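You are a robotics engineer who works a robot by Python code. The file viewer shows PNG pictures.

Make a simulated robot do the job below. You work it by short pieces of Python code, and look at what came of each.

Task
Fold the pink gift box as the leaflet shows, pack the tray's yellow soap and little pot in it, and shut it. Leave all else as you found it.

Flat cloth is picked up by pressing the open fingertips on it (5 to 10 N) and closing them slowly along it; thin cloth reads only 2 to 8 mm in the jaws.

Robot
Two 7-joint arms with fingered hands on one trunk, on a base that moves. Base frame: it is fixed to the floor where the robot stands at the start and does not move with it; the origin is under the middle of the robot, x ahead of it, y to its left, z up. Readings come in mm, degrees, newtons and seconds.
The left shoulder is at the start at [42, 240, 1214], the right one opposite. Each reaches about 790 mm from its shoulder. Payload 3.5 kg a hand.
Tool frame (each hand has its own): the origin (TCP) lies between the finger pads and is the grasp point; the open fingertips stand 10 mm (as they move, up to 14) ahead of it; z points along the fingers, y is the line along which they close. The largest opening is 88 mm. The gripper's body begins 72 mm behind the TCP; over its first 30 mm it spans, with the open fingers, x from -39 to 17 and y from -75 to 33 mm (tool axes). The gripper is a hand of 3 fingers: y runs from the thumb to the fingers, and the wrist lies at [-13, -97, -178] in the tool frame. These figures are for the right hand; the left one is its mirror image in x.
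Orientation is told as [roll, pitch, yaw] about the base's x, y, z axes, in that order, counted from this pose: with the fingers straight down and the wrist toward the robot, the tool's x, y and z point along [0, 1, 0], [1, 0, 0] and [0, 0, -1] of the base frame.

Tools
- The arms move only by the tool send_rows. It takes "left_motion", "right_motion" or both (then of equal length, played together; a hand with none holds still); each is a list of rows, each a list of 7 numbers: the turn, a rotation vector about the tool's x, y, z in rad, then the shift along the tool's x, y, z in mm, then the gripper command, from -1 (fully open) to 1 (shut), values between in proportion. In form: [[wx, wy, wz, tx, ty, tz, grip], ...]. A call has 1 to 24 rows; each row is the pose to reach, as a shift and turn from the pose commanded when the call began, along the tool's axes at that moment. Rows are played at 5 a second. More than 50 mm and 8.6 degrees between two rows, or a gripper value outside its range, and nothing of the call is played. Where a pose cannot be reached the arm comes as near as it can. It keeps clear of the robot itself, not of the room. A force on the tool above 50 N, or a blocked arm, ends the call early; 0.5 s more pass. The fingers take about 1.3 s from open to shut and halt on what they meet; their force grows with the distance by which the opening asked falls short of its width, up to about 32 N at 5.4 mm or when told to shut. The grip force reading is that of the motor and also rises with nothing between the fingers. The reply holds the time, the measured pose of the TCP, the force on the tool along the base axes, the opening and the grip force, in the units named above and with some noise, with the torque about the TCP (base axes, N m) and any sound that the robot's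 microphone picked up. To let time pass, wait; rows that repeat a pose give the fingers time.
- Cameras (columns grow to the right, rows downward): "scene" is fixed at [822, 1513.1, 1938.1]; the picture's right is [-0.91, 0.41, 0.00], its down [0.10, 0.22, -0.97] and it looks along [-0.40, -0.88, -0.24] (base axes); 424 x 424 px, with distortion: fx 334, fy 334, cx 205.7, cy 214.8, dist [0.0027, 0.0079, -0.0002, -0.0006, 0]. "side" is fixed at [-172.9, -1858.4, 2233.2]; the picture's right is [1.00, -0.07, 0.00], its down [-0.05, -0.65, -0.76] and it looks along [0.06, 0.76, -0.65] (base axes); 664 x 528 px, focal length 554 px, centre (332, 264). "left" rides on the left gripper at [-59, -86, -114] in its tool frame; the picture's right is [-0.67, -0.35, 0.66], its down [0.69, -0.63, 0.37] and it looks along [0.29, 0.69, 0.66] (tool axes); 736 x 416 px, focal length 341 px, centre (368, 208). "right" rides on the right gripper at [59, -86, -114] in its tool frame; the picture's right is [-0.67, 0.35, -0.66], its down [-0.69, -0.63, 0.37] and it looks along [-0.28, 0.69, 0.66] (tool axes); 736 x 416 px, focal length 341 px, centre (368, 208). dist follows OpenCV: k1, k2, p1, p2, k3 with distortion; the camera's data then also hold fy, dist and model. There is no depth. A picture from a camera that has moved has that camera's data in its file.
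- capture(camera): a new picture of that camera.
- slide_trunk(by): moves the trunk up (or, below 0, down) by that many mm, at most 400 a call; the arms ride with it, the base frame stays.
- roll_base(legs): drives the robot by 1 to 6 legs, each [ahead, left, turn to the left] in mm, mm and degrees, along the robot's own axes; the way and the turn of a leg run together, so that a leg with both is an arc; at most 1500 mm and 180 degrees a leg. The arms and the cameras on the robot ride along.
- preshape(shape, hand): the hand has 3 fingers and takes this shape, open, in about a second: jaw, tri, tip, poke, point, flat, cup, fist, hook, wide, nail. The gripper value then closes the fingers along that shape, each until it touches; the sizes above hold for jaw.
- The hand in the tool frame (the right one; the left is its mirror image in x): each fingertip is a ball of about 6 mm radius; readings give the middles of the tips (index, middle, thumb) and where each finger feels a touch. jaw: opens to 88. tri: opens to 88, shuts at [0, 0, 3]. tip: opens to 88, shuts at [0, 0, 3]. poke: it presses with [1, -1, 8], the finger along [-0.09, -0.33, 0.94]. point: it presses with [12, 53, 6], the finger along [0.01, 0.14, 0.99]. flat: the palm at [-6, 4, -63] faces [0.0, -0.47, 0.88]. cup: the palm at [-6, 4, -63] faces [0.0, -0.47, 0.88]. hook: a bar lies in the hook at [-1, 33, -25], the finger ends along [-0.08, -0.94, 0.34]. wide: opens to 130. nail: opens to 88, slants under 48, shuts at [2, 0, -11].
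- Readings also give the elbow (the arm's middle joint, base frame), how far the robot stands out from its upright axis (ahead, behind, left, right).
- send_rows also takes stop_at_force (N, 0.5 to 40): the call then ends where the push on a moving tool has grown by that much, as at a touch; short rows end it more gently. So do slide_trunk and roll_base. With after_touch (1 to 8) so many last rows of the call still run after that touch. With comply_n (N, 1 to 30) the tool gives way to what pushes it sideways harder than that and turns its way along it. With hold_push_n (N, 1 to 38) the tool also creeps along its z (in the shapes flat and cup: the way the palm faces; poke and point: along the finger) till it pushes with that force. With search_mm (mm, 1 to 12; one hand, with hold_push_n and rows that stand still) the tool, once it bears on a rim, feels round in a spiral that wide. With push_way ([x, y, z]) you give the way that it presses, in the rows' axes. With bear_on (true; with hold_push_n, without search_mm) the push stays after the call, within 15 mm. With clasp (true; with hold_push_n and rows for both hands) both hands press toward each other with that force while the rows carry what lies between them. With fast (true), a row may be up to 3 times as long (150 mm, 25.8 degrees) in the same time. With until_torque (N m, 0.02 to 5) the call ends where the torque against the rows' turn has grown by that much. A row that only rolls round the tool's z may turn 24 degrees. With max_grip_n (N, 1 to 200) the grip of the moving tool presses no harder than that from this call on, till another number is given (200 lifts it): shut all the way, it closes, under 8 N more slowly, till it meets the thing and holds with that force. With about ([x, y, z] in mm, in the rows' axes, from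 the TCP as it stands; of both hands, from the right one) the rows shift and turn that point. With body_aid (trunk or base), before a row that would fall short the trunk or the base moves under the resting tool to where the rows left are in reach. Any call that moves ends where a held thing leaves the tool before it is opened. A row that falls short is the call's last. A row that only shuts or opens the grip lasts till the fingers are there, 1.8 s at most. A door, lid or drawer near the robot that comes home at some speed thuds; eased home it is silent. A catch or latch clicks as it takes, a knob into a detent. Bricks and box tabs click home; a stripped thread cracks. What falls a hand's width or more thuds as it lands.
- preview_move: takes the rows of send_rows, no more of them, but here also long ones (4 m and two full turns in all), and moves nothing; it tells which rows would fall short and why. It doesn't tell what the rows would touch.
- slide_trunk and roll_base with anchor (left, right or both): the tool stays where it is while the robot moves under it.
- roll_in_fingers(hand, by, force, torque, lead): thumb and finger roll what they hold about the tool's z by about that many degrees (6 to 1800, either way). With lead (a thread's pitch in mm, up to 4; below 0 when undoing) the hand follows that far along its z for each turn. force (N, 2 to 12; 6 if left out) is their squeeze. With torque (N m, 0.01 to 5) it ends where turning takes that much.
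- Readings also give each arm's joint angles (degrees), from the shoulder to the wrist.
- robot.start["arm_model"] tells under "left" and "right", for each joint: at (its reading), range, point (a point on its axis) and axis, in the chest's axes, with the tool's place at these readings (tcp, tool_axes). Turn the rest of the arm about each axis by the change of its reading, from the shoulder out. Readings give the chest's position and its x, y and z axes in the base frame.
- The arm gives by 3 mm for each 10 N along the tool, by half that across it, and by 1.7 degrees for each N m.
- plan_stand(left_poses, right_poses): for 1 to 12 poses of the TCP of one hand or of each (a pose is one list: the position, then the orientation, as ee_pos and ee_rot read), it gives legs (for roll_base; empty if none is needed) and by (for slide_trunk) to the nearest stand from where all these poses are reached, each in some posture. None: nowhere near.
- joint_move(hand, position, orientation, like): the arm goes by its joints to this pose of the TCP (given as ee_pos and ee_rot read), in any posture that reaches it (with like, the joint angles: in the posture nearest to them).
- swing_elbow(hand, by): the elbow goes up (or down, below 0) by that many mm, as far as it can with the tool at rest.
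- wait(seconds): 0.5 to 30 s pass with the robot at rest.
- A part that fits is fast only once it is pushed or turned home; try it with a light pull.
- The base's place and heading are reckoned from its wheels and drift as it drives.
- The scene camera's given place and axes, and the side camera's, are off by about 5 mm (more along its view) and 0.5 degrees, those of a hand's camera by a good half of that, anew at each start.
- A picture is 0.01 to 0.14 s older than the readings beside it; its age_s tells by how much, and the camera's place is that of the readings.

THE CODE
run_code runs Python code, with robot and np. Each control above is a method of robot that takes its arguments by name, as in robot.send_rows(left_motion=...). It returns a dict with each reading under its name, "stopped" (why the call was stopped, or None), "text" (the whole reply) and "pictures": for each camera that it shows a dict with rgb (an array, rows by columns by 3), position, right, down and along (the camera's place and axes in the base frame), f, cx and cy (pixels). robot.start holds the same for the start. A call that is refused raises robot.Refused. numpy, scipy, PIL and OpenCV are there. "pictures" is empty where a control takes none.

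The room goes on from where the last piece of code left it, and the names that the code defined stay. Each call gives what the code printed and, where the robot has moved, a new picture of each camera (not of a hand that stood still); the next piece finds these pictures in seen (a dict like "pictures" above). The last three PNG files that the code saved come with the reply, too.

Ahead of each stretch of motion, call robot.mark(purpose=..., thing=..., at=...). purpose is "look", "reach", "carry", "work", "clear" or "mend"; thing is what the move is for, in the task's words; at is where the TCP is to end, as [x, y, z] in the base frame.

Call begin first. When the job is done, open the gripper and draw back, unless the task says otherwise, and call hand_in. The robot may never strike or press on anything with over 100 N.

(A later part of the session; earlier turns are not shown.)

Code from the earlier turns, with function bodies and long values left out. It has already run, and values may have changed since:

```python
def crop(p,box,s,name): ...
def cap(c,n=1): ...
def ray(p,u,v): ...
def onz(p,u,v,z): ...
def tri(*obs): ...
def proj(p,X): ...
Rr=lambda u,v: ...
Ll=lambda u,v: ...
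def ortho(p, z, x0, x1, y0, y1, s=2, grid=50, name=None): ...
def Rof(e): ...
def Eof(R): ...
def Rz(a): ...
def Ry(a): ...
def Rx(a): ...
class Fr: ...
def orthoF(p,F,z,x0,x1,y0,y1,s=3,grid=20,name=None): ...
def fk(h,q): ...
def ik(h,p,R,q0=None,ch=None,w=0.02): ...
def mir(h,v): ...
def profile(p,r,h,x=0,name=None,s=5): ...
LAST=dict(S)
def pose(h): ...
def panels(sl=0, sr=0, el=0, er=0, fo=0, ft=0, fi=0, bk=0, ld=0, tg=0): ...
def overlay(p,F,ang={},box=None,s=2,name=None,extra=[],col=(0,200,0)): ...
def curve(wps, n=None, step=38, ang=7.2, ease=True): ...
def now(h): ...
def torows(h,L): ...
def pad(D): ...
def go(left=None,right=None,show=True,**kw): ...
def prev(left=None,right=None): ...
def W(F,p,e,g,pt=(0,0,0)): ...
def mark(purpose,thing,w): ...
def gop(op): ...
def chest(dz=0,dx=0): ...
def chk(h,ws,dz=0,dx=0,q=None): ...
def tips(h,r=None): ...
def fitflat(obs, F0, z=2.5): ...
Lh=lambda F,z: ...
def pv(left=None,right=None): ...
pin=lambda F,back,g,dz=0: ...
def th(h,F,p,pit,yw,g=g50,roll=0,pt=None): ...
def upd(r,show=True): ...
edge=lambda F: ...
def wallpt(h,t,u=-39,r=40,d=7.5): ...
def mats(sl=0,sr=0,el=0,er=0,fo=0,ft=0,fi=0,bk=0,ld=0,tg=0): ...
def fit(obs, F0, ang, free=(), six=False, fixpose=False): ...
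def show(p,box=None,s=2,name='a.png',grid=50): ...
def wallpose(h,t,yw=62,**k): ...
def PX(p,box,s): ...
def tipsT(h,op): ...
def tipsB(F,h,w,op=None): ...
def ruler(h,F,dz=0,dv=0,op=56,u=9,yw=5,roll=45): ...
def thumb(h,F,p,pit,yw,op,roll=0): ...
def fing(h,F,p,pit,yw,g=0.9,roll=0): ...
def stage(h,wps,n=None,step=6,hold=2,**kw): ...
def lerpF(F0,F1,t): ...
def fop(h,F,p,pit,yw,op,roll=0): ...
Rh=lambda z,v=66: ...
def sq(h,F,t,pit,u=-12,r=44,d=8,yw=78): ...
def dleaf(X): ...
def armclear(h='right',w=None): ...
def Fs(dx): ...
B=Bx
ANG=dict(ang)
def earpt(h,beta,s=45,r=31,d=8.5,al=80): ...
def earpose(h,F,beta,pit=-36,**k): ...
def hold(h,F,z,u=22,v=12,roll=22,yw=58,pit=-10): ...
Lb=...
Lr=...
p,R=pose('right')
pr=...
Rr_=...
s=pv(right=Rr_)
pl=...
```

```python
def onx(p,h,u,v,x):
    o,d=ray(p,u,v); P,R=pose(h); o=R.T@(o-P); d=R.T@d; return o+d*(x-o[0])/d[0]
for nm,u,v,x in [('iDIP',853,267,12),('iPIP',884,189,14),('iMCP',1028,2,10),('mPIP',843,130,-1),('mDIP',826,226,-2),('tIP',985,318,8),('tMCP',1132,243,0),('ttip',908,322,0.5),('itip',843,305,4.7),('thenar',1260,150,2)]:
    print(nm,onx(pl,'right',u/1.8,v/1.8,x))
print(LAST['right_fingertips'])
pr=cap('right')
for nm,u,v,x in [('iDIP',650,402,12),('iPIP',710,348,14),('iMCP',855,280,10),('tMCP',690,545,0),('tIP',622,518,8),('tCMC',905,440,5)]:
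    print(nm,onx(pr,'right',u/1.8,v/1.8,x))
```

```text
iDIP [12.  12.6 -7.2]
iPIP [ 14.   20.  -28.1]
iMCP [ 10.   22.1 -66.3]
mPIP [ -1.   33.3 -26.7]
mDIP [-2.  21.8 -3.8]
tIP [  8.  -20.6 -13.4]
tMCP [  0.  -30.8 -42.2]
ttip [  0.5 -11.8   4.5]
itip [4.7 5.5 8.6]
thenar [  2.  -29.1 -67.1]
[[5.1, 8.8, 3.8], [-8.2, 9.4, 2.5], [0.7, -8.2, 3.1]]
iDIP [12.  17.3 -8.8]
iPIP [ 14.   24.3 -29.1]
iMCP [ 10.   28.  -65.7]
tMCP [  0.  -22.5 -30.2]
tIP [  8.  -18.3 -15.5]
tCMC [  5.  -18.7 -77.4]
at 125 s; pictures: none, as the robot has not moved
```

```python
def handpts(h,op):
    dy=(op+12.3)/2-8.5; k=dy/41.5
    ch={'i':[((5,8.5+dy,3),6.3),((5,16+36*k,-8-2*k),7),((7,23+25*k,-29-3*k),8.5),((10,25,-66),10)],
        'm':[((-9,9+dy,3.3),6.3),((-9,21+33*k,-5-4*k),7),((-10,32+22*k,-27-5*k),8.5),((-11,28,-68),10)],
        't':[((0.5,-8.5-dy,2.3),6.3),((0.5,-19-28*k,-14-2*k),8),((0,-27-10*k,-37-2*k),9),((3,-25,-58),14),((3,-22,-77),14)],
        'p':[((0,20,-72),14),((0,-15,-92),16),((-5,-50,-118),32),((-12,-75,-150),38),((-13,-97,-178),42)],
        'c':[((25,-62,-118),8),((59,-86,-114),18)]}
    out=[]
    for n,c in ch.items():
        for j,((p,r),(q,s)) in enumerate(zip(c,c[1:])):
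            for t in np.linspace(0,1,6)[:5 if j<len(c)-2 else 6]: out.append((mir(h,np.array(p)*(1-t)+np.array(q)*t),r*(1-t)+s*t,f'{n}{j+t:.1f}'))
    return np.array([o[0] for o in out]),np.array([o[1] for o in out]),[o[2] for o in out]
def handB(h,w,F):
    P,r,n=handpts(h,max((1-w[2])*44,3)); return F.l(w[0]+P@w[1].T),r,n
RECT={'fo':(-110,-56,-82.5,82.5),'ft':(-116,-110,-78,78),'fi':(-168,-116,-77,77),'sl':(-53,53,81.5,135),'sr':(-53,53,-135,-81.5),'el':(-113,-53,85,131),'er':(-113,-53,-131,-85),'base':(-56,56,-81.5,81.5),'bk':(56,112,-81.5,81.5),'ld':(112,220,-81.5,81.5),'tg':(220,241,-16,16)}
def pdist(h,w,F,ang,names):
    P,r,n=handB(h,w,F); M=mats(**ang); best=(1e9,)
    for k in names:
        Q=(np.c_[P,np.ones(len(P))]@np.linalg.inv(M[k]).T)[:,:3]; a,b,c,d=RECT[k]
        C=np.c_[np.clip(Q[:,0],a,b),np.clip(Q[:,1],c,d),np.ones(len(Q))]; D=np.linalg.norm(Q-C,axis=1)-r-1.2; i=D.argmin()
        if D[i]<best[0]: best=(round(float(D[i]),1),k,n[i],C[i,:2].round().tolist())
    return best
def hh(wl,wr):
    P,r,n=handB('left',wl,B); Q,s,m=handB('right',wr,B); D=np.linalg.norm(P[:,None]-Q[None],axis=2)-r[:,None]-s[None]; i,j=np.unravel_index(D.argmin(),D.shape); return round(float(D.min()),1),n[i],m[j]
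print('L cam',B.l(pl['position']))
for an in [dict(fo=90),dict(fo=90,ft=15,fi=15),dict(fo=90,ft=30,fi=30),dict(fo=90,ft=45,fi=45),dict(fo=90,ft=65,fi=65)]: print(an,pdist('left',now('left'),B,an,['fo','fi']))
def under(phi,r,v,pit,yw,op):
    M=mats(fo=phi)['fo']
    for d in np.arange(70,0,-0.5):
        w=fop('right',B,(M@[-56-r,v,1-d,1])[:3],pit,yw,op); c=pdist('right',w,B,dict(fo=phi),['fo','ft','fi'])
        if c[0]<=0: return w,d,c
P1=[(0,66,-58,-68,74,34),(15,66,-56,-66,72,34),(30,66,-53,-62,66,34),(45,66,-48,-57,57,34),(60,66,-42,-51,46,34),(75,66,-36,-45,34,34),(88,68,-31,-40,24,34)]
for a in P1:
    w,d,c=under(*a); print(a,d,c,B.l(w[0]))
```

```text
L cam [-45.2 101.1 126.2]
{'fo': 90} (9.6, 'fi', 'c1.0', [-168.0, 77.0])
{'fo': 90, 'ft': 15, 'fi': 15} (12.0, 'fi', 'c0.6', [-168.0, 77.0])
{'fo': 90, 'ft': 30, 'fi': 30} (10.5, 'fi', 'p1.8', [-168.0, 77.0])
{'fo': 90, 'ft': 45, 'fi': 45} (-1.8, 'fi', 't2.8', [-168.0, 50.0])
{'fo': 90, 'ft': 65, 'fi': 65} (6.6, 'fi', 't1.0', [-168.0, 30.0])
(0, 66, -58, -68, 74, 34) 35.0 (-0.2, 'fi', 'm2.0', [-121.0, -77.0]) [-127.1  -68.5  -54.3]
(15, 66, -56, -66, 72, 34) 36.5 (-0.2, 'fi', 'm2.0', [-129.0, -77.0]) [-134.9  -66.9  -37.1]
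(30, 66, -53, -62, 66, 34) 34.5 (-0.4, 'fi', 'm2.0', [-138.0, -75.0]) [-137.7  -64.5  -14.9]
(45, 66, -48, -57, 57, 34) 29.5 (-0.3, 'fi', 'm2.0', [-146.0, -67.0]) [-133.4  -59.6    9. ]
(60, 66, -42, -51, 46, 34) 22.5 (-0.1, 'fi', 'm2.0', [-153.0, -58.0]) [-121.7  -52.8   30.8]
(75, 66, -36, -45, 34, 34) 15.5 (0.0, 'fi', 'm1.0', [-134.0, -42.0]) [-104.5  -44.7   46.5]
(88, 68, -31, -40, 24, 34) 12.5 (-0.1, 'fi', 'm1.0', [-137.0, -37.0]) [-89.6 -37.2  55.9]
at 125 s; pictures: none, as the robot has not moved
```

```python
B=Fr(B.w([1,1,0]),B.yaw)
hL=lambda z:hold('left',B,z,u=28,v=10,roll=26,yw=76)
for an in [dict(fo=90),dict(fo=90,ft=30,fi=30),dict(fo=90,ft=45,fi=45),dict(fo=90,ft=65,fi=65)]: print(an,pdist('left',hL(9.3),B,an,['fo','fi']))
print(pdist('left',hL(9.3),B,dict(sl=90),['sl']))
P1=[(0,64,-60,-68,74,34),(15,60,-58,-66,72,34),(30,55,-55,-62,66,34),(45,50,-50,-57,57,34),(60,48,-43,-51,46,34),(75,52,-36,-45,34,34),(88,56,-30,-40,24,34)]
U=[under(*a) for a in P1]
for a,(w,d,c) in zip(P1,U): print(a,d,c,B.l(w[0]))
w0=U[0][0]
Rb=curve([now('right'),earpose('right',B,105,pit=-46,al=77,s=47,r=26),earpose('right',B,80,pit=-46,al=77,s=47,r=27),earpose('right',B,58,pit=-47,al=77,s=47,r=30)],step=16)
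Rr_=Rb[:-1]+curve([Rb[-2],Rb[-1],fop('right',B,(-108,-100,36),-52,56,14),fop('right',B,(-118,-112,-5),-63,70,30),(w0[0]+B.R@[0,-32,-6],w0[1],w0[2]),(w0[0]+[0,0,-7],w0[1],w0[2])],step=28)
p,R=pose('left')
Lr=[now('left')]*len(Rb)+curve([now('left'),(p+[0,0,9],R,0.88),hL(17),hL(15.5)],n=5)
print([pdist('right',w,B,dict(sr=78,er=72),['fo','fi','sr'])[0] for w in Rr_])
s=pv(left=Lr,right=Rr_); print(s); print(pv(right=[Rr_[i] for i in range(0,len(Rr_),2)]+[u[0] for u in U]))
```

```text
{'fo': 90} (45.5, 'fi', 'c1.0', [-168.0, 77.0])
{'fo': 90, 'ft': 30, 'fi': 30} (31.9, 'fi', 't3.2', [-168.0, 56.0])
{'fo': 90, 'ft': 45, 'fi': 45} (17.5, 'fi', 't2.8', [-168.0, 55.0])
{'fo': 90, 'ft': 65, 'fi': 65} (20.3, 'fi', 'i0.0', [-168.0, 7.0])
(12.1, 'sl', 't3.0', [33.0, 135.0])
(0, 64, -60, -68, 74, 34) 34.0 (0.0, 'ft', 'm2.0', [-116.0, -78.0]) [-125.1  -70.5  -53.3]
(15, 60, -58, -66, 72, 34) 35.5 (-0.3, 'fi', 'm2.0', [-123.0, -77.0]) [-128.8  -68.9  -37.7]
(30, 55, -55, -62, 66, 34) 34.5 (-0.4, 'fi', 'm2.0', [-127.0, -77.0]) [-128.2  -66.5  -20.4]
(45, 50, -50, -57, 57, 34) 29.5 (-0.3, 'fi', 'm2.0', [-130.0, -69.0]) [-122.1  -61.6   -2.3]
(60, 48, -43, -51, 46, 34) 22.5 (-0.1, 'fi', 'm2.0', [-135.0, -59.0]) [-112.7  -53.8   15.2]
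(75, 52, -36, -45, 34, 34) 15.5 (0.0, 'fi', 'm1.0', [-120.0, -42.0]) [-100.9  -44.7   33. ]
(88, 56, -30, -40, 24, 34) 12.5 (-0.1, 'fi', 'm1.0', [-125.0, -36.0]) [-89.2 -36.2  43.9]
[16.0, 16.6, 16.8, 16.9, 17.1, 17.4, 17.4, 15.9, 14.3, 20.9, 28.5, 25.2, 22.1, 25.1, 24.9, 12.4, 5.9]
17 rows: every row is in reach
16 rows: every row is in reach
at 125 s; pictures: scene, side
```

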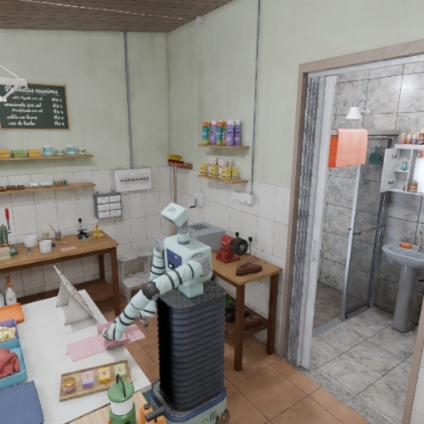

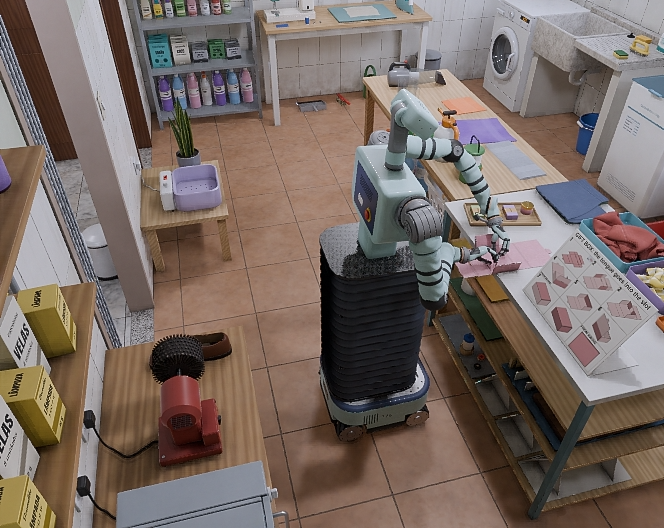

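```python
mark('reach','front wall of the gift box',Rr_[-1])
r=go(left=Lr,right=Rr_); print(B.l(tips('left')),B.l(tips('right')))
if not r['stopped']:
    go(left=[now('left')]*6,hold_push_n=18,bear_on=True); print(B.l(tips('left')))
pl=cap('left'); overlay(pl,B,dict(sr=78,el=70,sl=75,er=72),s=1.8,name='a.png')
pr=cap('right'); overlay(pr,B,dict(sr=78,el=70,sl=75,er=72),s=1.8,name='b.png');
```

```text
left tcpB [17.7 15.3 15.5] F [-0.  -0.3 -0.5] op 6.1 touch None
right tcpB [-123.   -70.6  -59.8] F [-0.6 -0.9 -0.6] op 31.0 touch None
clock: 129.7
[[13.9  6.6 16.7]
 [26.4  7.  10.4]
 [14.8 24.1 11.7]] [[-124.5  -57.2  -40.3]
 [-111.4  -61.7  -39.4]
 [-123.8  -76.4  -81.4]]
left tcpB [17.5 12.1 14.8] F [ 4.1 -1.  18.1] op 5.1 touch [None, [13.0, 4.7, 8.1], [4.1, -10.6, 8.8]]
right tcpB [-125.2  -69.9  -59.1] F [-0.1 -0.3 -0.5] op 31.0 touch None
clock: 131.4
[[13.6  3.4 16. ]
 [26.3  6.8 10. ]
 [13.6 19.8 11.4]]
at 131 s; pictures: scene, right, left, side, a.png, b.png
```

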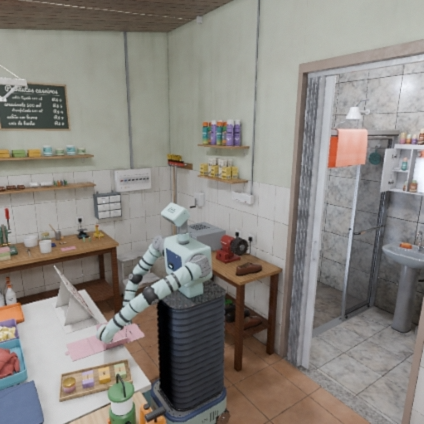

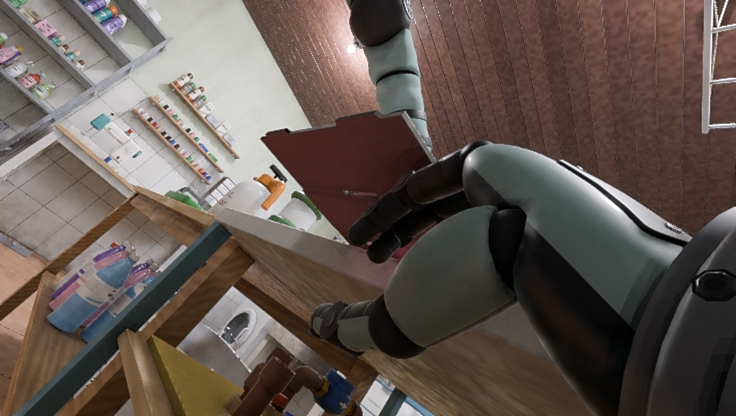

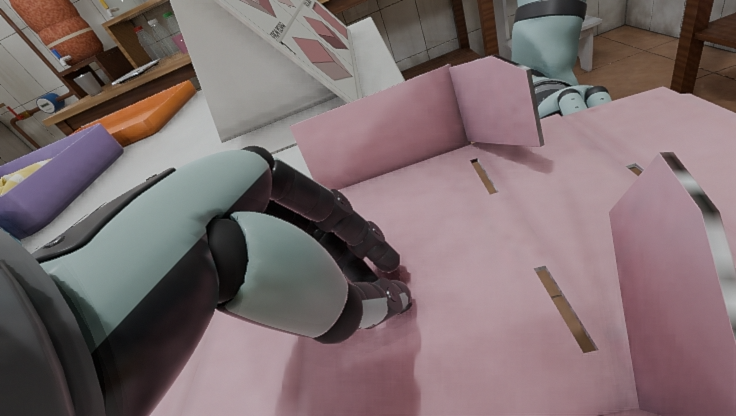

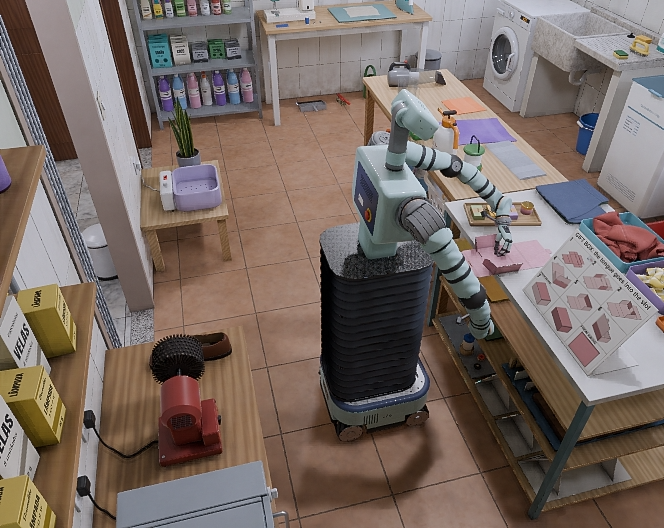

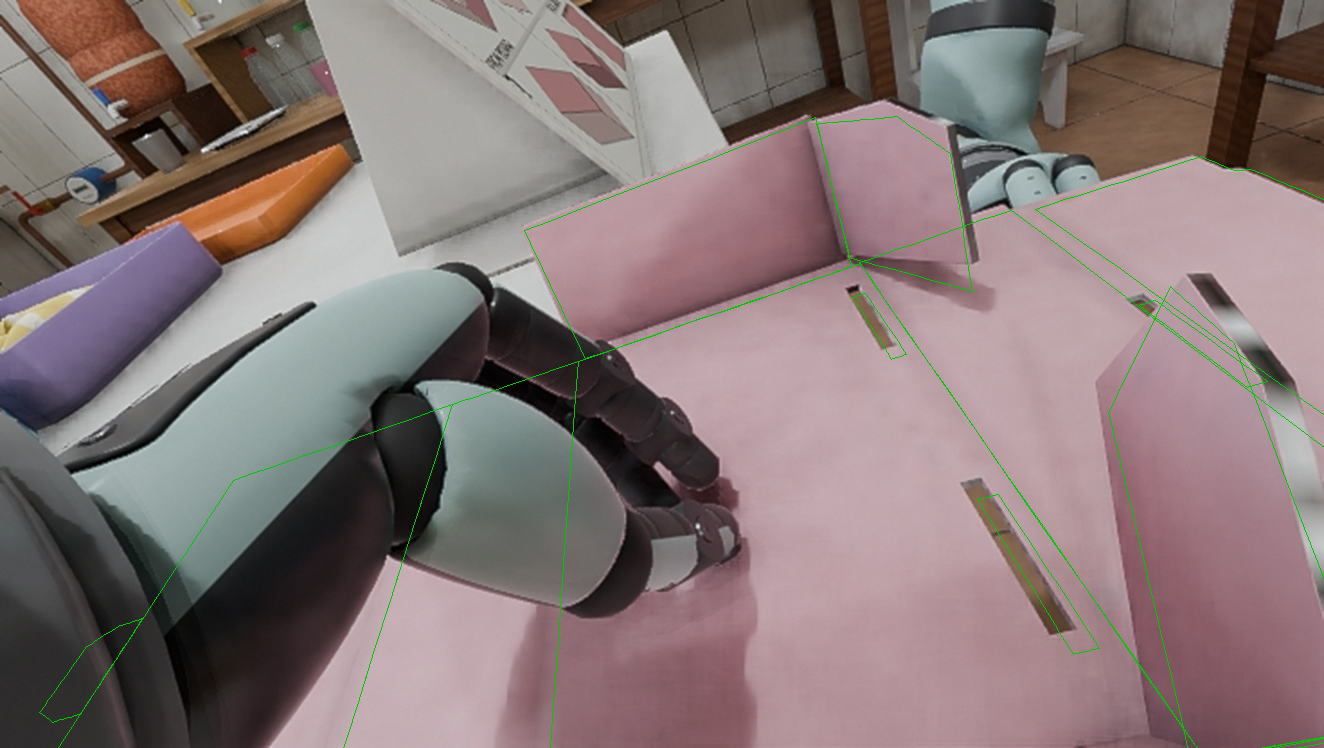

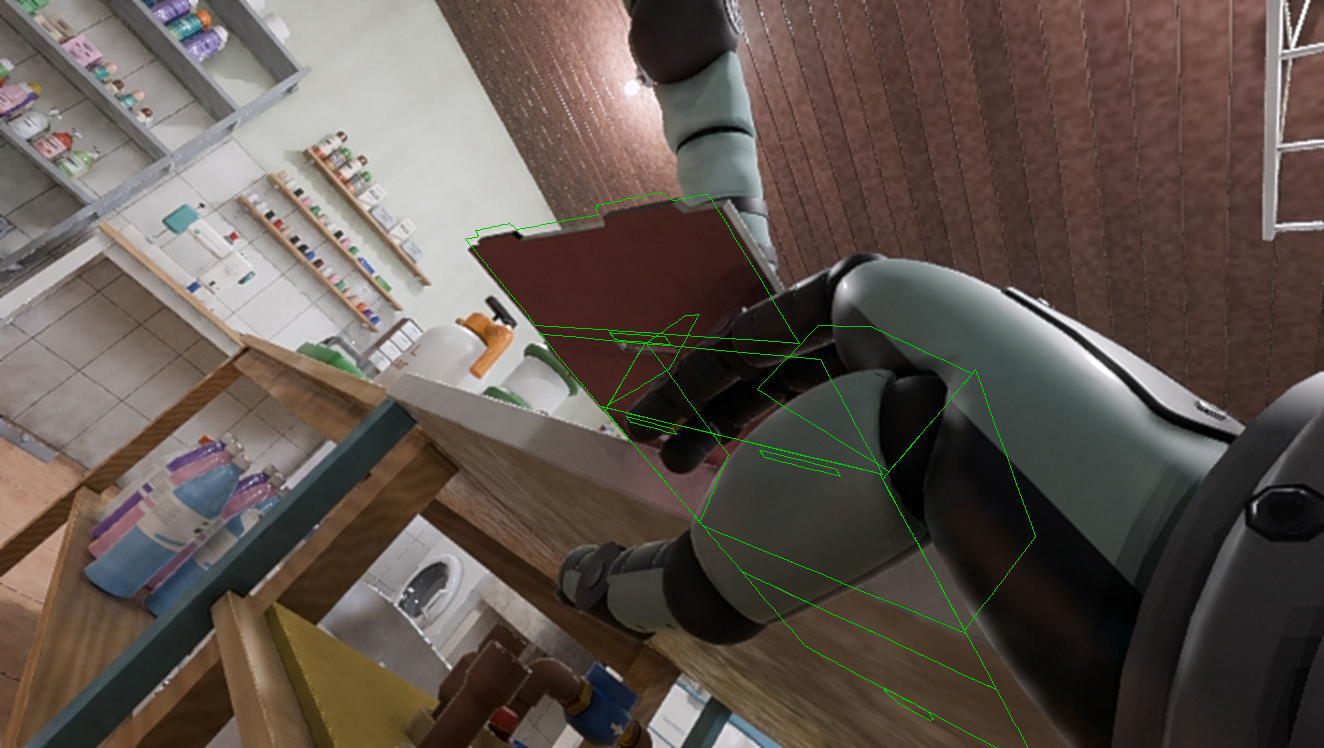

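```python
a=PX(pl,(0,0),1.8)
obs=[a(523,226,'sr',(53.5,-135)),a(810,117,'sr',(-53,-135)),a(852,289,'base',(-50,-63,2)),a(888,348,'base',(-50,-27,2)),a(971,481,'base',(-50,27,2)),a(1063,632,'base',(-50,63,2)),a(975,262,'er',(-113,-85)),a(952,122,'er',(-113,-123)),a(1200,275,'el',(-113,123)),a(1097,382,'el',(-113,85,2)),a(1197,155,'fi',(-167,-75.5,2))]
B,ANG=fit(obs,B,dict(sr=76,sl=75,er=72,el=70),('sr','sl','er','el'))
U=[under(*a) for a in P1]
mark('work','front wall of the gift box',U[-1][0])
Rr_=curve([now('right')]+[u[0] for u in U[:4]],step=10,ang=5)
go(right=Rr_+Rr_[-1:],stop_at_force=8); print(B.l(tips('right')))
pl=cap('left'); overlay(pl,B,dict(ANG,fo=45),s=1.8,name='a.png')
pr=cap('right'); overlay(pr,B,dict(ANG,fo=45),s=1.8,name='b.png');
```

```text
T [ 41.5 -36.1   0. ] yaw 8.6 roll,pitch [-0. -0.] {'sr': 73.3, 'sl': 63.7, 'er': 65.8, 'el': 70.3} res [1.2 0.8 0.4 0.5 0.9 0.4 0.5 0.5 0.4 0.2 1.3]
left tcpB [14.5 18.4 14.2] F [ 0.8  4.4 20.7] op 5.1 touch [None, [12.6, 5.6, 8.3], [5.0, -11.4, 9.1]]
right tcpB [-122.8  -63.2   -3.4] F [-1.5  0.4 -1.8] op 31.9 touch [None, [-12.5, 48.7, -30.3], None]
clock: 134.7
[[-118.4  -47.1   13.5]
 [-108.1  -54.2   15. ]
 [-127.3  -71.7  -23.6]]
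at 135 s; pictures: scene, right, side, a.png, b.png
```

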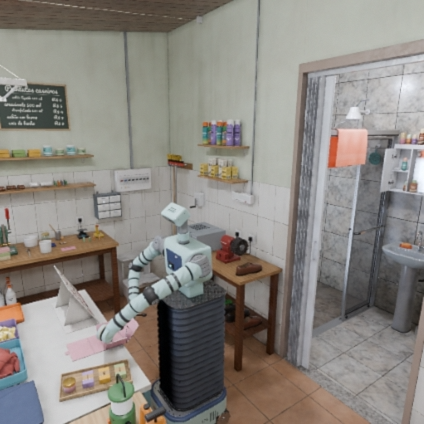

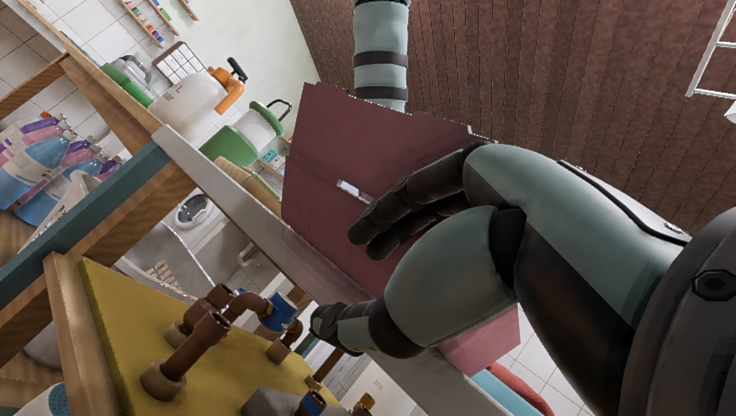

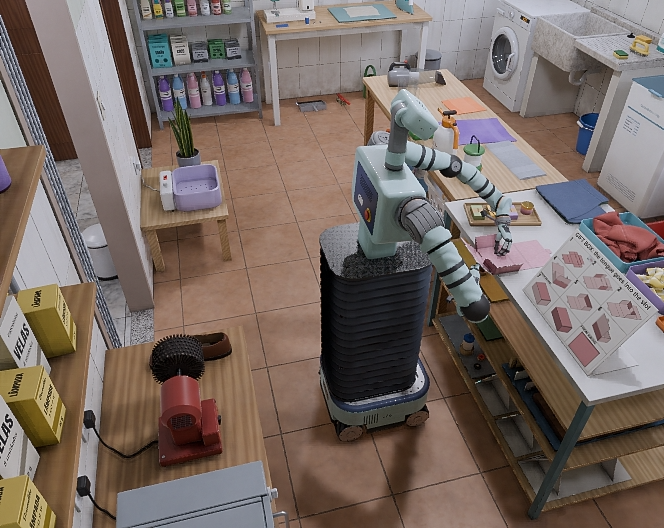

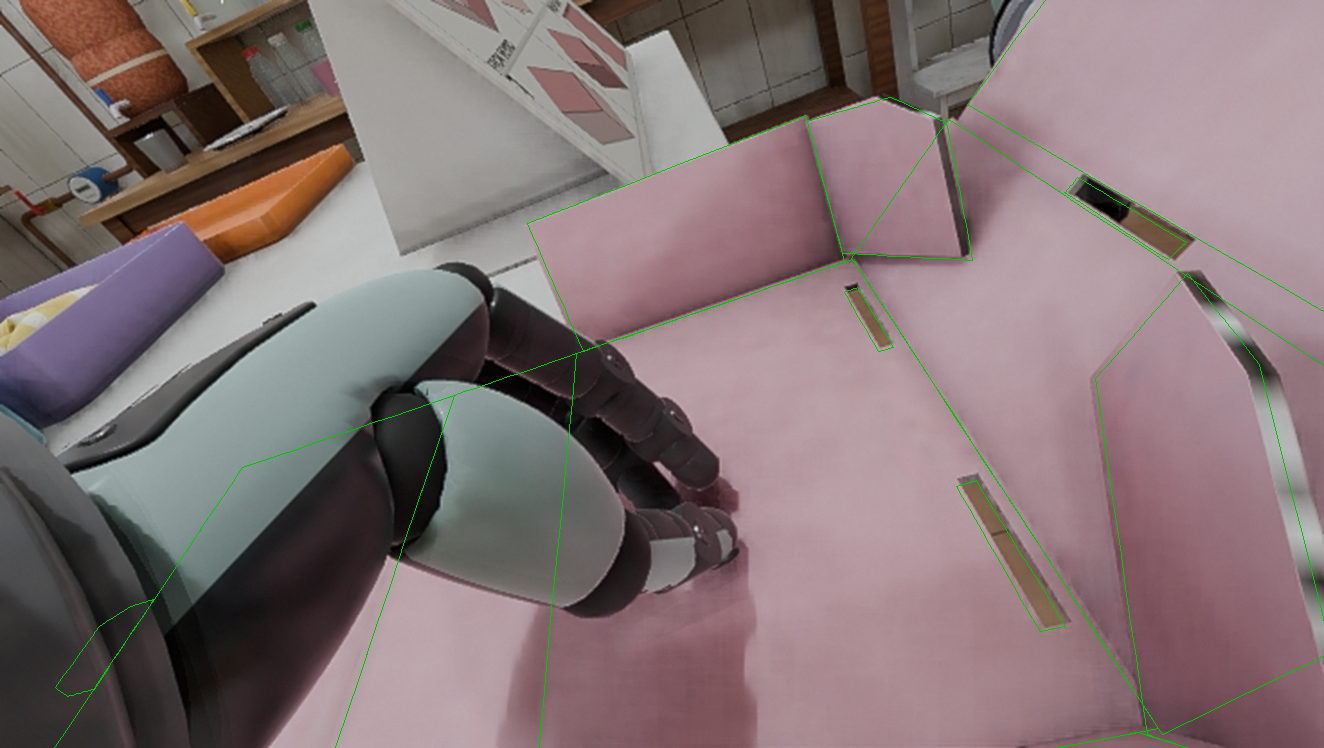

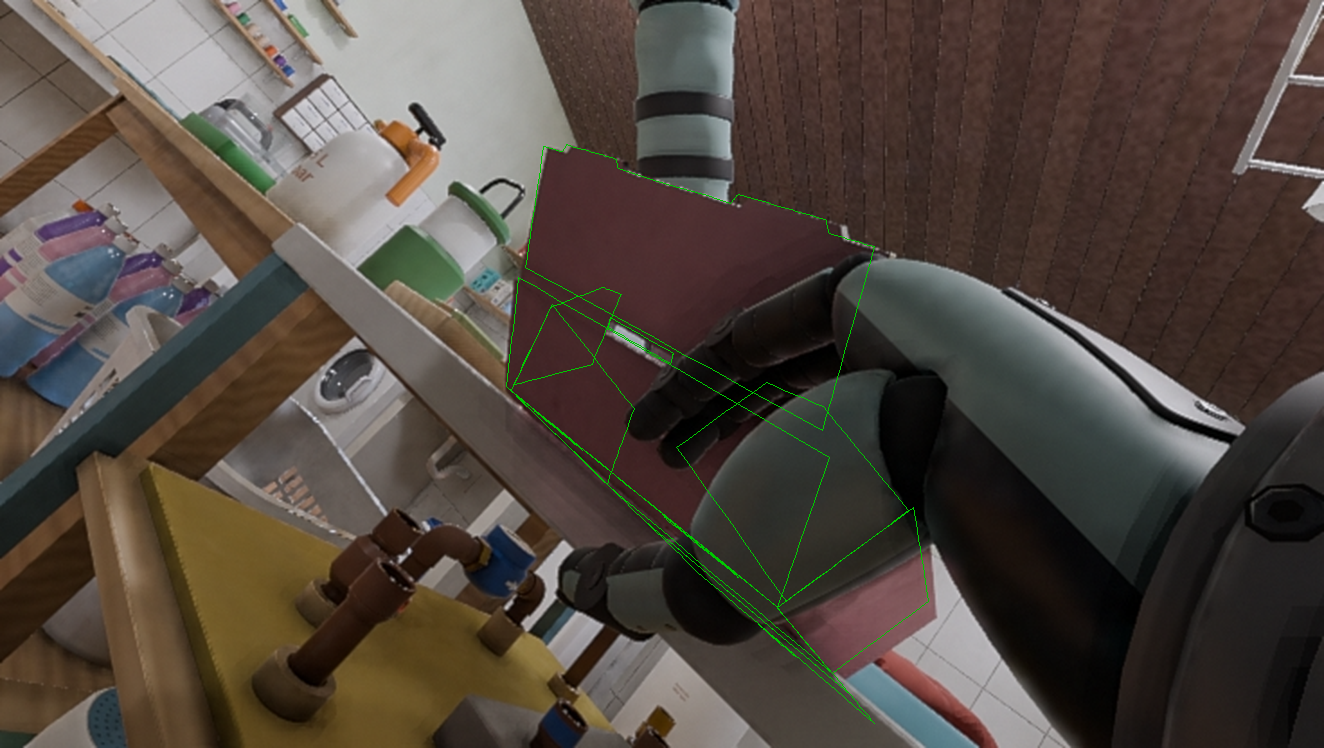

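```python
Rr_=curve([now('right')]+[u[0] for u in U[4:]],step=9,ang=5)
go(right=Rr_+Rr_[-1:],stop_at_force=7); print(B.l(tips('right')))
pl=cap('left'); overlay(pl,B,dict(ANG,fo=88,el=88,er=88),s=1.8,name='a.png')
pr=cap('right'); overlay(pr,B,dict(ANG,fo=88,el=88,er=88),s=1.8,name='b.png');
```

```text
left tcpB [14.  19.7 14.3] F [-0.8  4.2 19.5] op 5.0 touch [None, [12.7, 6.7, 10.3], None]
right tcpB [-90.4 -34.   45.1] F [-1.  -0.5 -0.4] op 31.9 touch [None, [-12.1, 39.7, -1.6], None]
clock: 138.0
[[ -74.2  -21.2   56.6]
 [ -68.4  -34.6   58.3]
 [-103.9  -40.9   28.6]]
at 138 s; pictures: scene, right, side, a.png, b.png
```

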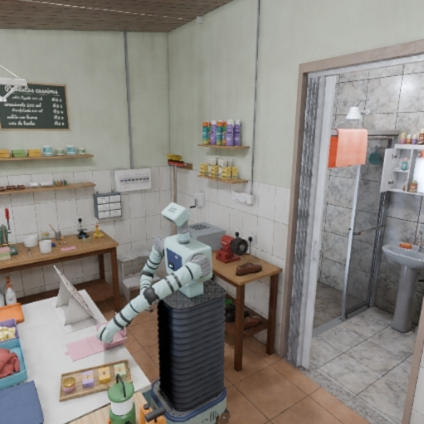

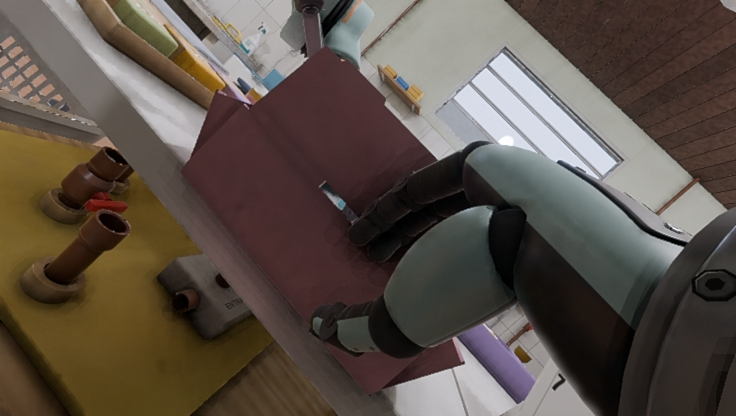

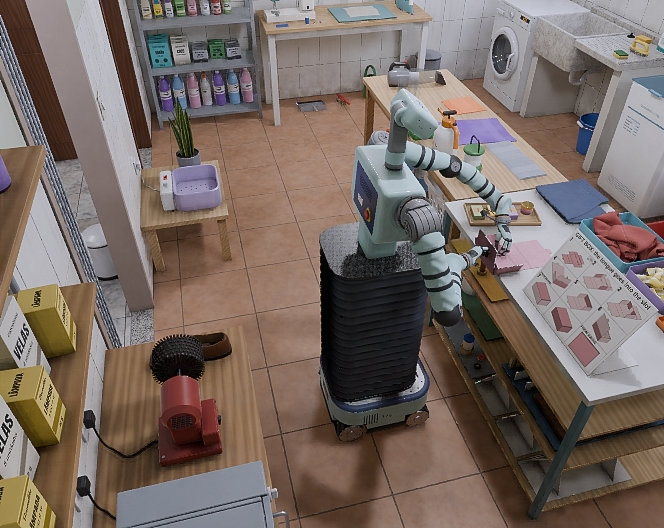

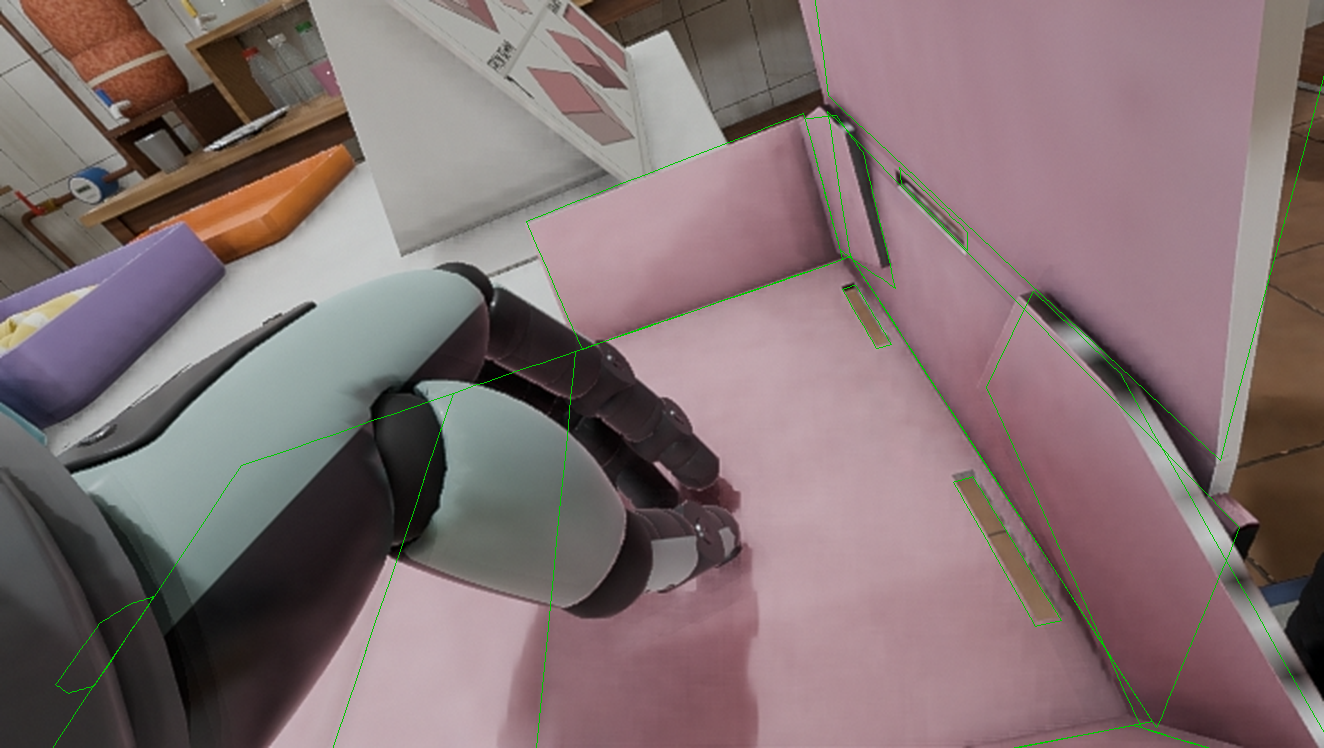

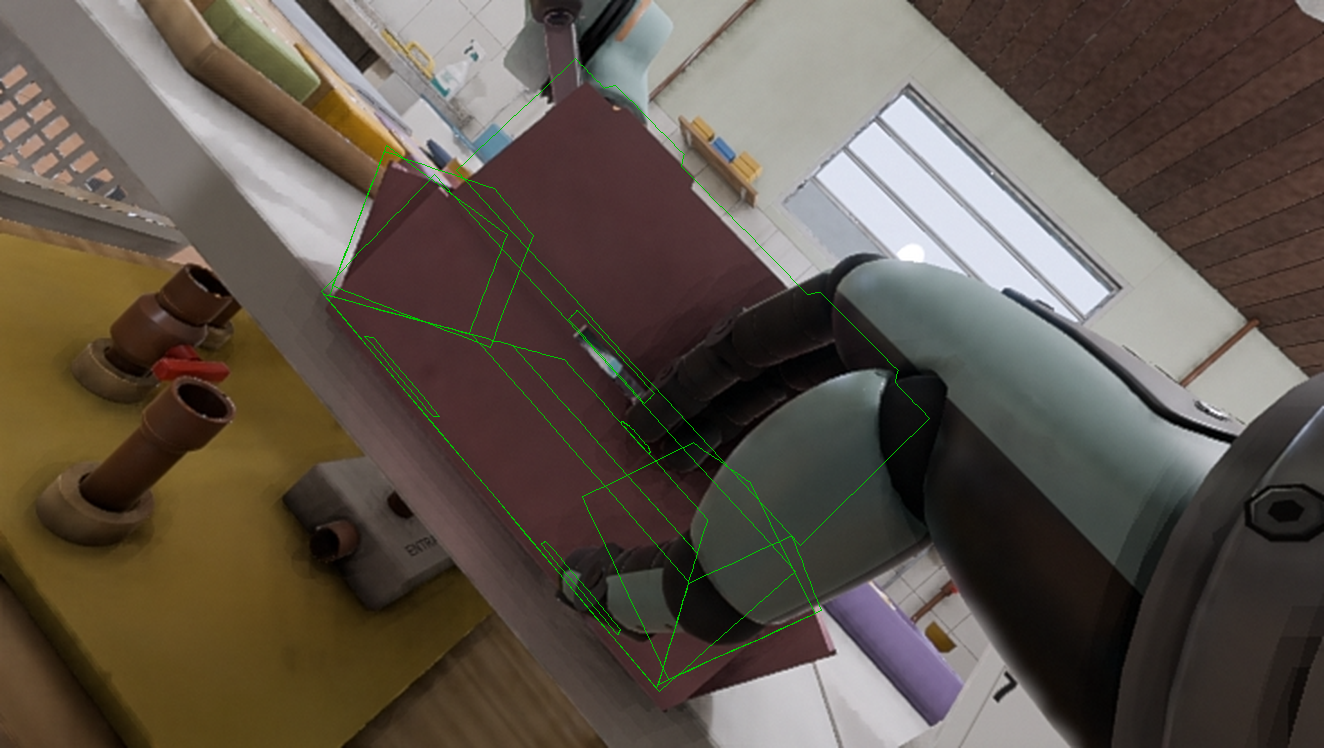

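```python
def over(psi,Rr,pit,yw,op,v=-26,fo=91):
    an=dict(fo=fo,ft=psi/2,fi=psi/2); M=mats(**an)['fi']
    for d in np.arange(40,0,-0.25):
        w=fop('right',B,(M@[-116-Rr,v,1-d,1])[:3],pit,yw,op)
        P,r,n=handB('right',w,B); Q=(np.c_[P,np.ones(len(P))]@np.linalg.inv(M).T)[:,:3]; a,b,c,e=RECT['fi']
        C=np.c_[np.clip(Q[:,0],a,b),np.clip(Q[:,1],c,e),np.ones(len(Q))]; D=np.linalg.norm(Q-C,axis=1)-r-1.2
        D=np.where([x[0] in 'im' for x in n],D,99)
        if D.min()<=0: return w,d,n[D.argmin()],C[D.argmin(),:2].round(),an
P2=[(6,10,-40,22,38,-27,91),(16,24,-40,20,46,-26,93),(32,34,-38,17,52,-25,94),(52,39,-34,13,52,-24,94),(72,40,-29,9,52,-23,92),(92,40,-22,6,52,-22,90)]
O=[over(*a) for a in P2]
for a,(w,d,n,c,an) in zip(P2,O): print(a,d,n,c,tipsB(B,'right',w).round().tolist(),'fo',pdist('right',w,B,an,['fo']),'hh',hh(now('left'),w))
Rr_=curve([now('right')]+[o[0] for o in O],step=9,ang=5); print(pv(right=Rr_))
```

```text
(6, 10, -40, 22, 38, -27, 91) 10.5 m0.0 [-126.  -33.] [[-67.0, -21.0, 72.0], [-60.0, -33.0, 72.0], [-101.0, -39.0, 40.0]] fo (10.7, 'fo', 'm0.0', [-110.0, -33.0]) hh (82.0, 'i2.0', 'm0.0')
(16, 24, -40, 20, 46, -26, 93) 10.0 m0.0 [-141.  -32.] [[-57.0, -20.0, 87.0], [-50.0, -32.0, 86.0], [-97.0, -39.0, 50.0]] fo (24.5, 'fo', 'i0.0', [-110.0, -19.0]) hh (77.9, 'i2.2', 'm0.0')
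(32, 34, -38, 17, 52, -25, 94) 9.5 m0.0 [-152.  -32.] [[-41.0, -19.0, 93.0], [-35.0, -32.0, 93.0], [-88.0, -38.0, 55.0]] fo (27.6, 'fo', 't0.0', [-107.0, -38.0]) hh (65.7, 'i2.6', 'i0.0')
(52, 39, -34, 13, 52, -24, 94) 8.5 m0.0 [-157.  -31.] [[-24.0, -18.0, 89.0], [-19.0, -31.0, 88.0], [-75.0, -34.0, 54.0]] fo (14.7, 'fo', 't0.0', [-107.0, -34.0]) hh (49.2, 'i2.6', 'i0.0')
(72, 40, -29, 9, 52, -23, 92) 7.75 m0.0 [-158.  -30.] [[-16.0, -17.0, 78.0], [-12.0, -30.0, 78.0], [-70.0, -29.0, 48.0]] fo (8.5, 'fo', 't0.0', [-102.0, -29.0]) hh (38.3, 'i2.4', 'i0.0')
(92, 40, -22, 6, 52, -22, 90) 7.5 m0.0 [-157.  -29.] [[-13.0, -15.0, 65.0], [-10.0, -29.0, 65.0], [-71.0, -26.0, 42.0]] fo (7.8, 'fo', 't0.0', [-97.0, -26.0]) hh (30.8, 'i2.0', 'i0.0')
11 rows: every row is in reach
at 138 s; pictures: scene, side
```

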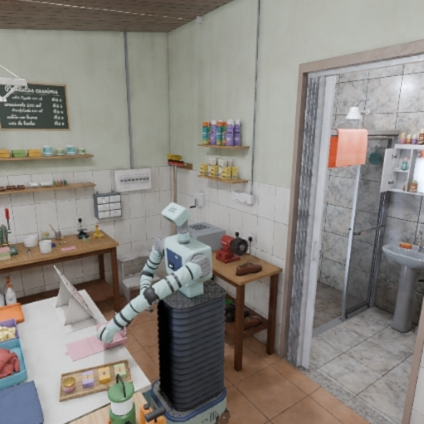

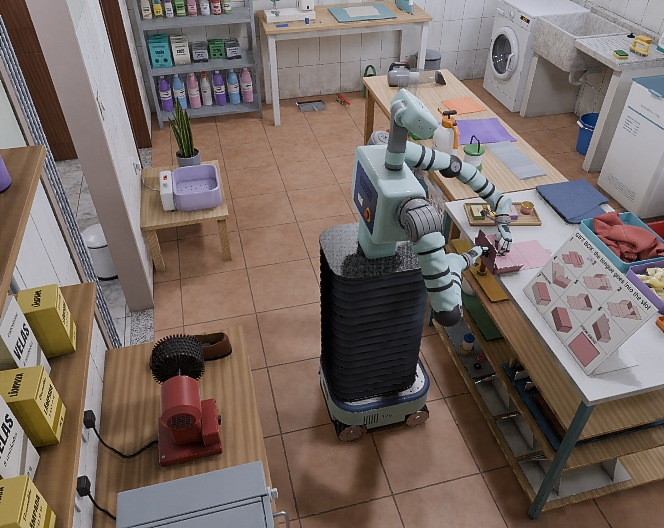

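```python
P2=[(6,10,-40,22,38,-27,91),(16,24,-40,20,44,-27,93),(32,34,-38,17,48,-27,94),(52,38,-34,13,48,-27,94),(72,39,-29,9,48,-27,92),(92,39,-22,6,48,-27,90)]
O=[over(*a) for a in P2]
mark('work','inner front wall of the gift box',O[-1][0])
Rr_=curve([now('right')]+[o[0] for o in O[:4]],step=9,ang=5)
go(right=Rr_+Rr_[-1:],stop_at_force=7); print(B.l(tips('right')))
an=dict(ANG,el=92,er=92,**O[3][4])
pl=cap('left'); overlay(pl,B,an,s=1.8,name='a.png')
pr=cap('right'); overlay(pr,B,an,s=1.8,name='b.png');
```

```text
left tcpB [14.3 19.4 14.2] F [ 0.7  3.8 18. ] op 5.0 touch [None, [12.5, 7.8, 9.8], None]
right tcpB [-48.5 -31.1  75.3] F [-3.6  0.3  1.5] op 49.7 touch [None, [-12.3, 29.9, 10.2], None]
clock: 140.8
[[-24.3 -21.4  87.9]
 [-20.  -34.8  90. ]
 [-71.9 -36.4  55.4]]
at 141 s; pictures: scene, right, side, a.png, b.png
```

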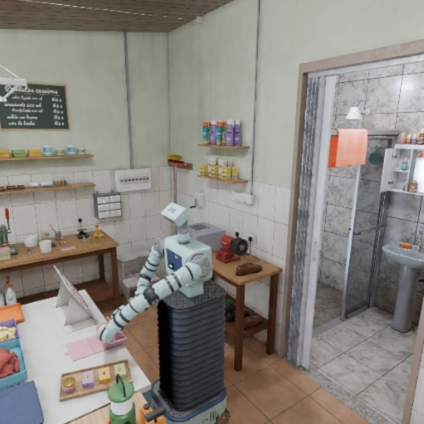

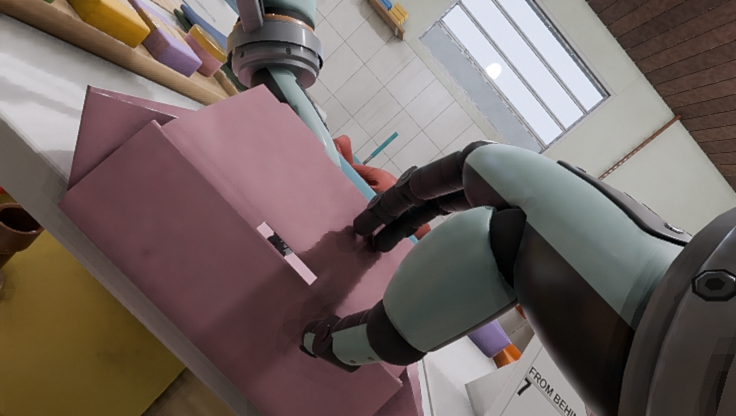

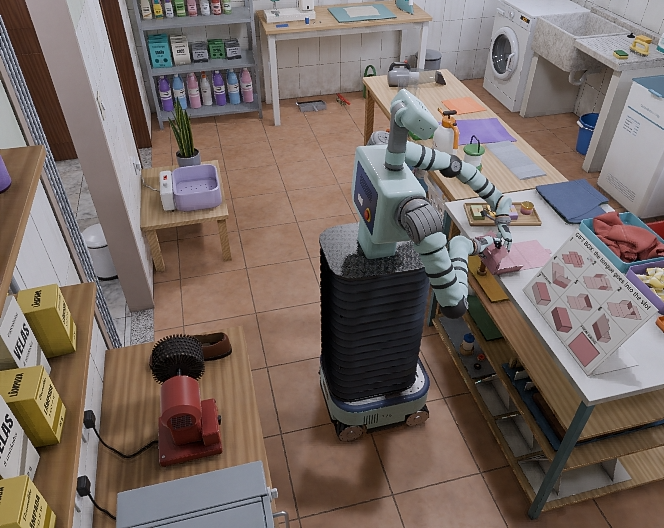

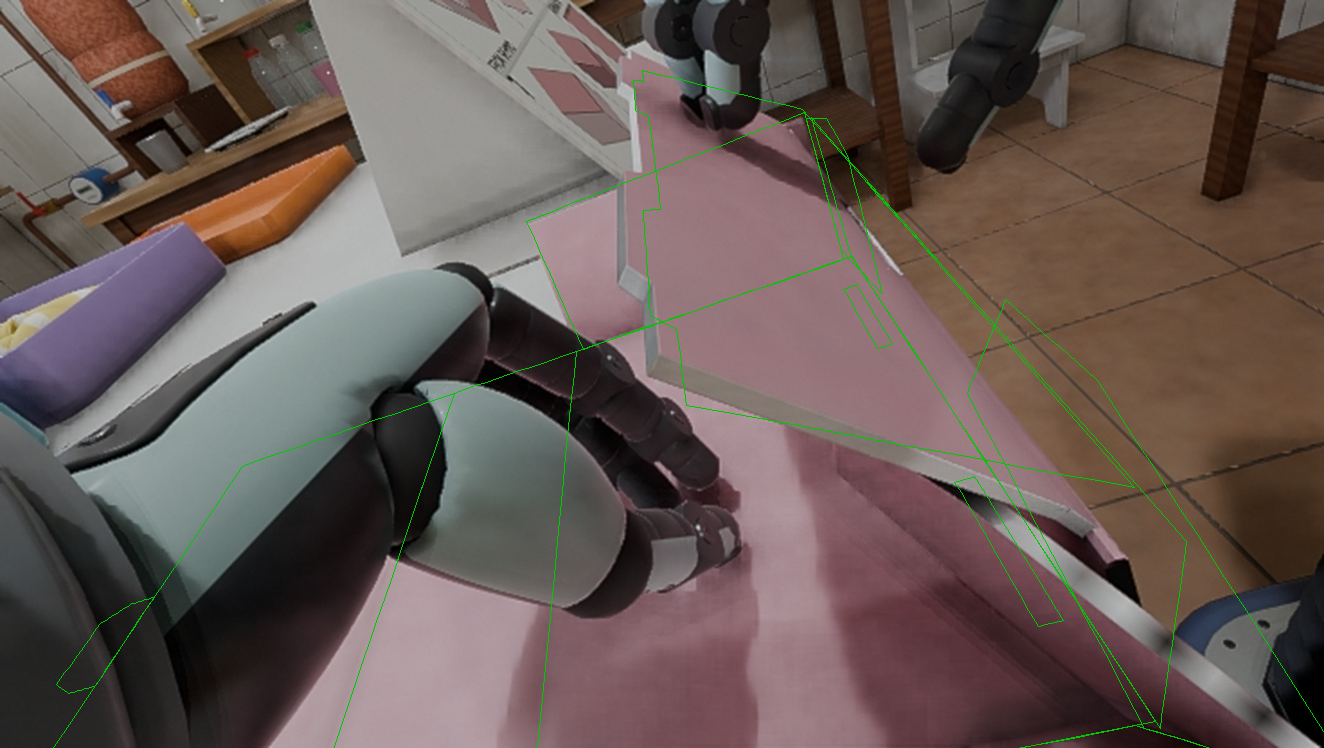

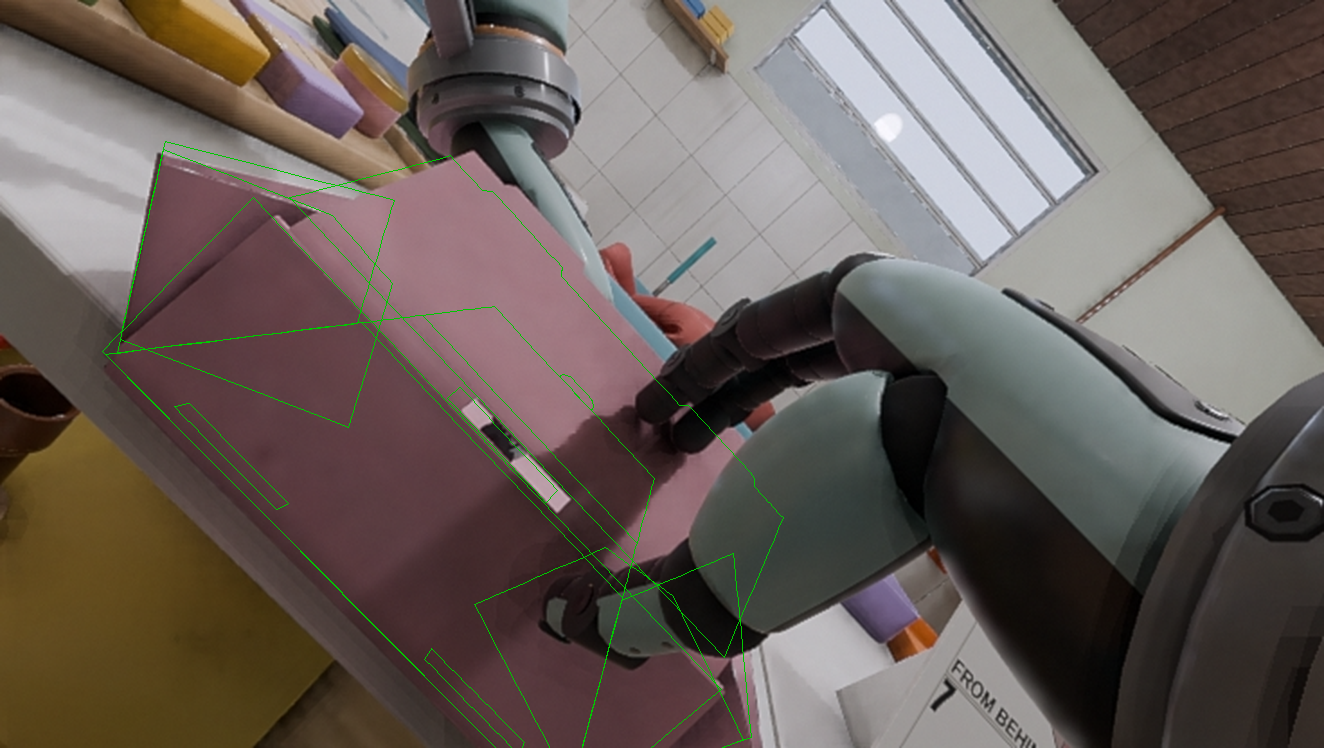

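```python
a=PX(pl,(0,0),1.8); b=PX(pr,(0,0),1.8)
obs=[a(652,368,'fi',(-167,75.5)),a(1092,528,'fi',(-116,78)),a(1120,566,'fo',(-110,82.5)),a(624,56,'fi',(-167,-75.5)),a(623,282,'fi',(-170,60)),a(838,472,'el',(-113,85,2)),
 b(474,151,'fi',(-167,75.5,0)),b(277,216,'fo',(-110,82.5,0)),b(107,368,'fo',(-56,82.5,0)),b(160,153,'sl',(-53,135,0)),b(470,407,'ft',(-113,17.5,0)),b(563,506,'ft',(-113,-17.5,0)),b(724,691,'fo',(-110,-82.5,0))]
Bx,ang=fit(obs,B,dict(an),('fo','ft','fi','sl','el'))
print(B.l(Bx.o))
```

```text
T [ 39.4 -38.8   0. ] yaw 8.8 roll,pitch [-0.  0.] {'sr': 73.3, 'sl': 63.9, 'er': 92.0, 'el': 122.8, 'fo': 102.6, 'ft': 17.3, 'fi': 18.8} res [0.4 5.6 3.2 1.8 0.3 0.3 1.5 1.4 2.6 1.4 2.3 2.2 1.4]
[-2.  -2.7  0. ]
at 141 s; pictures: none, as the robot has not moved
```

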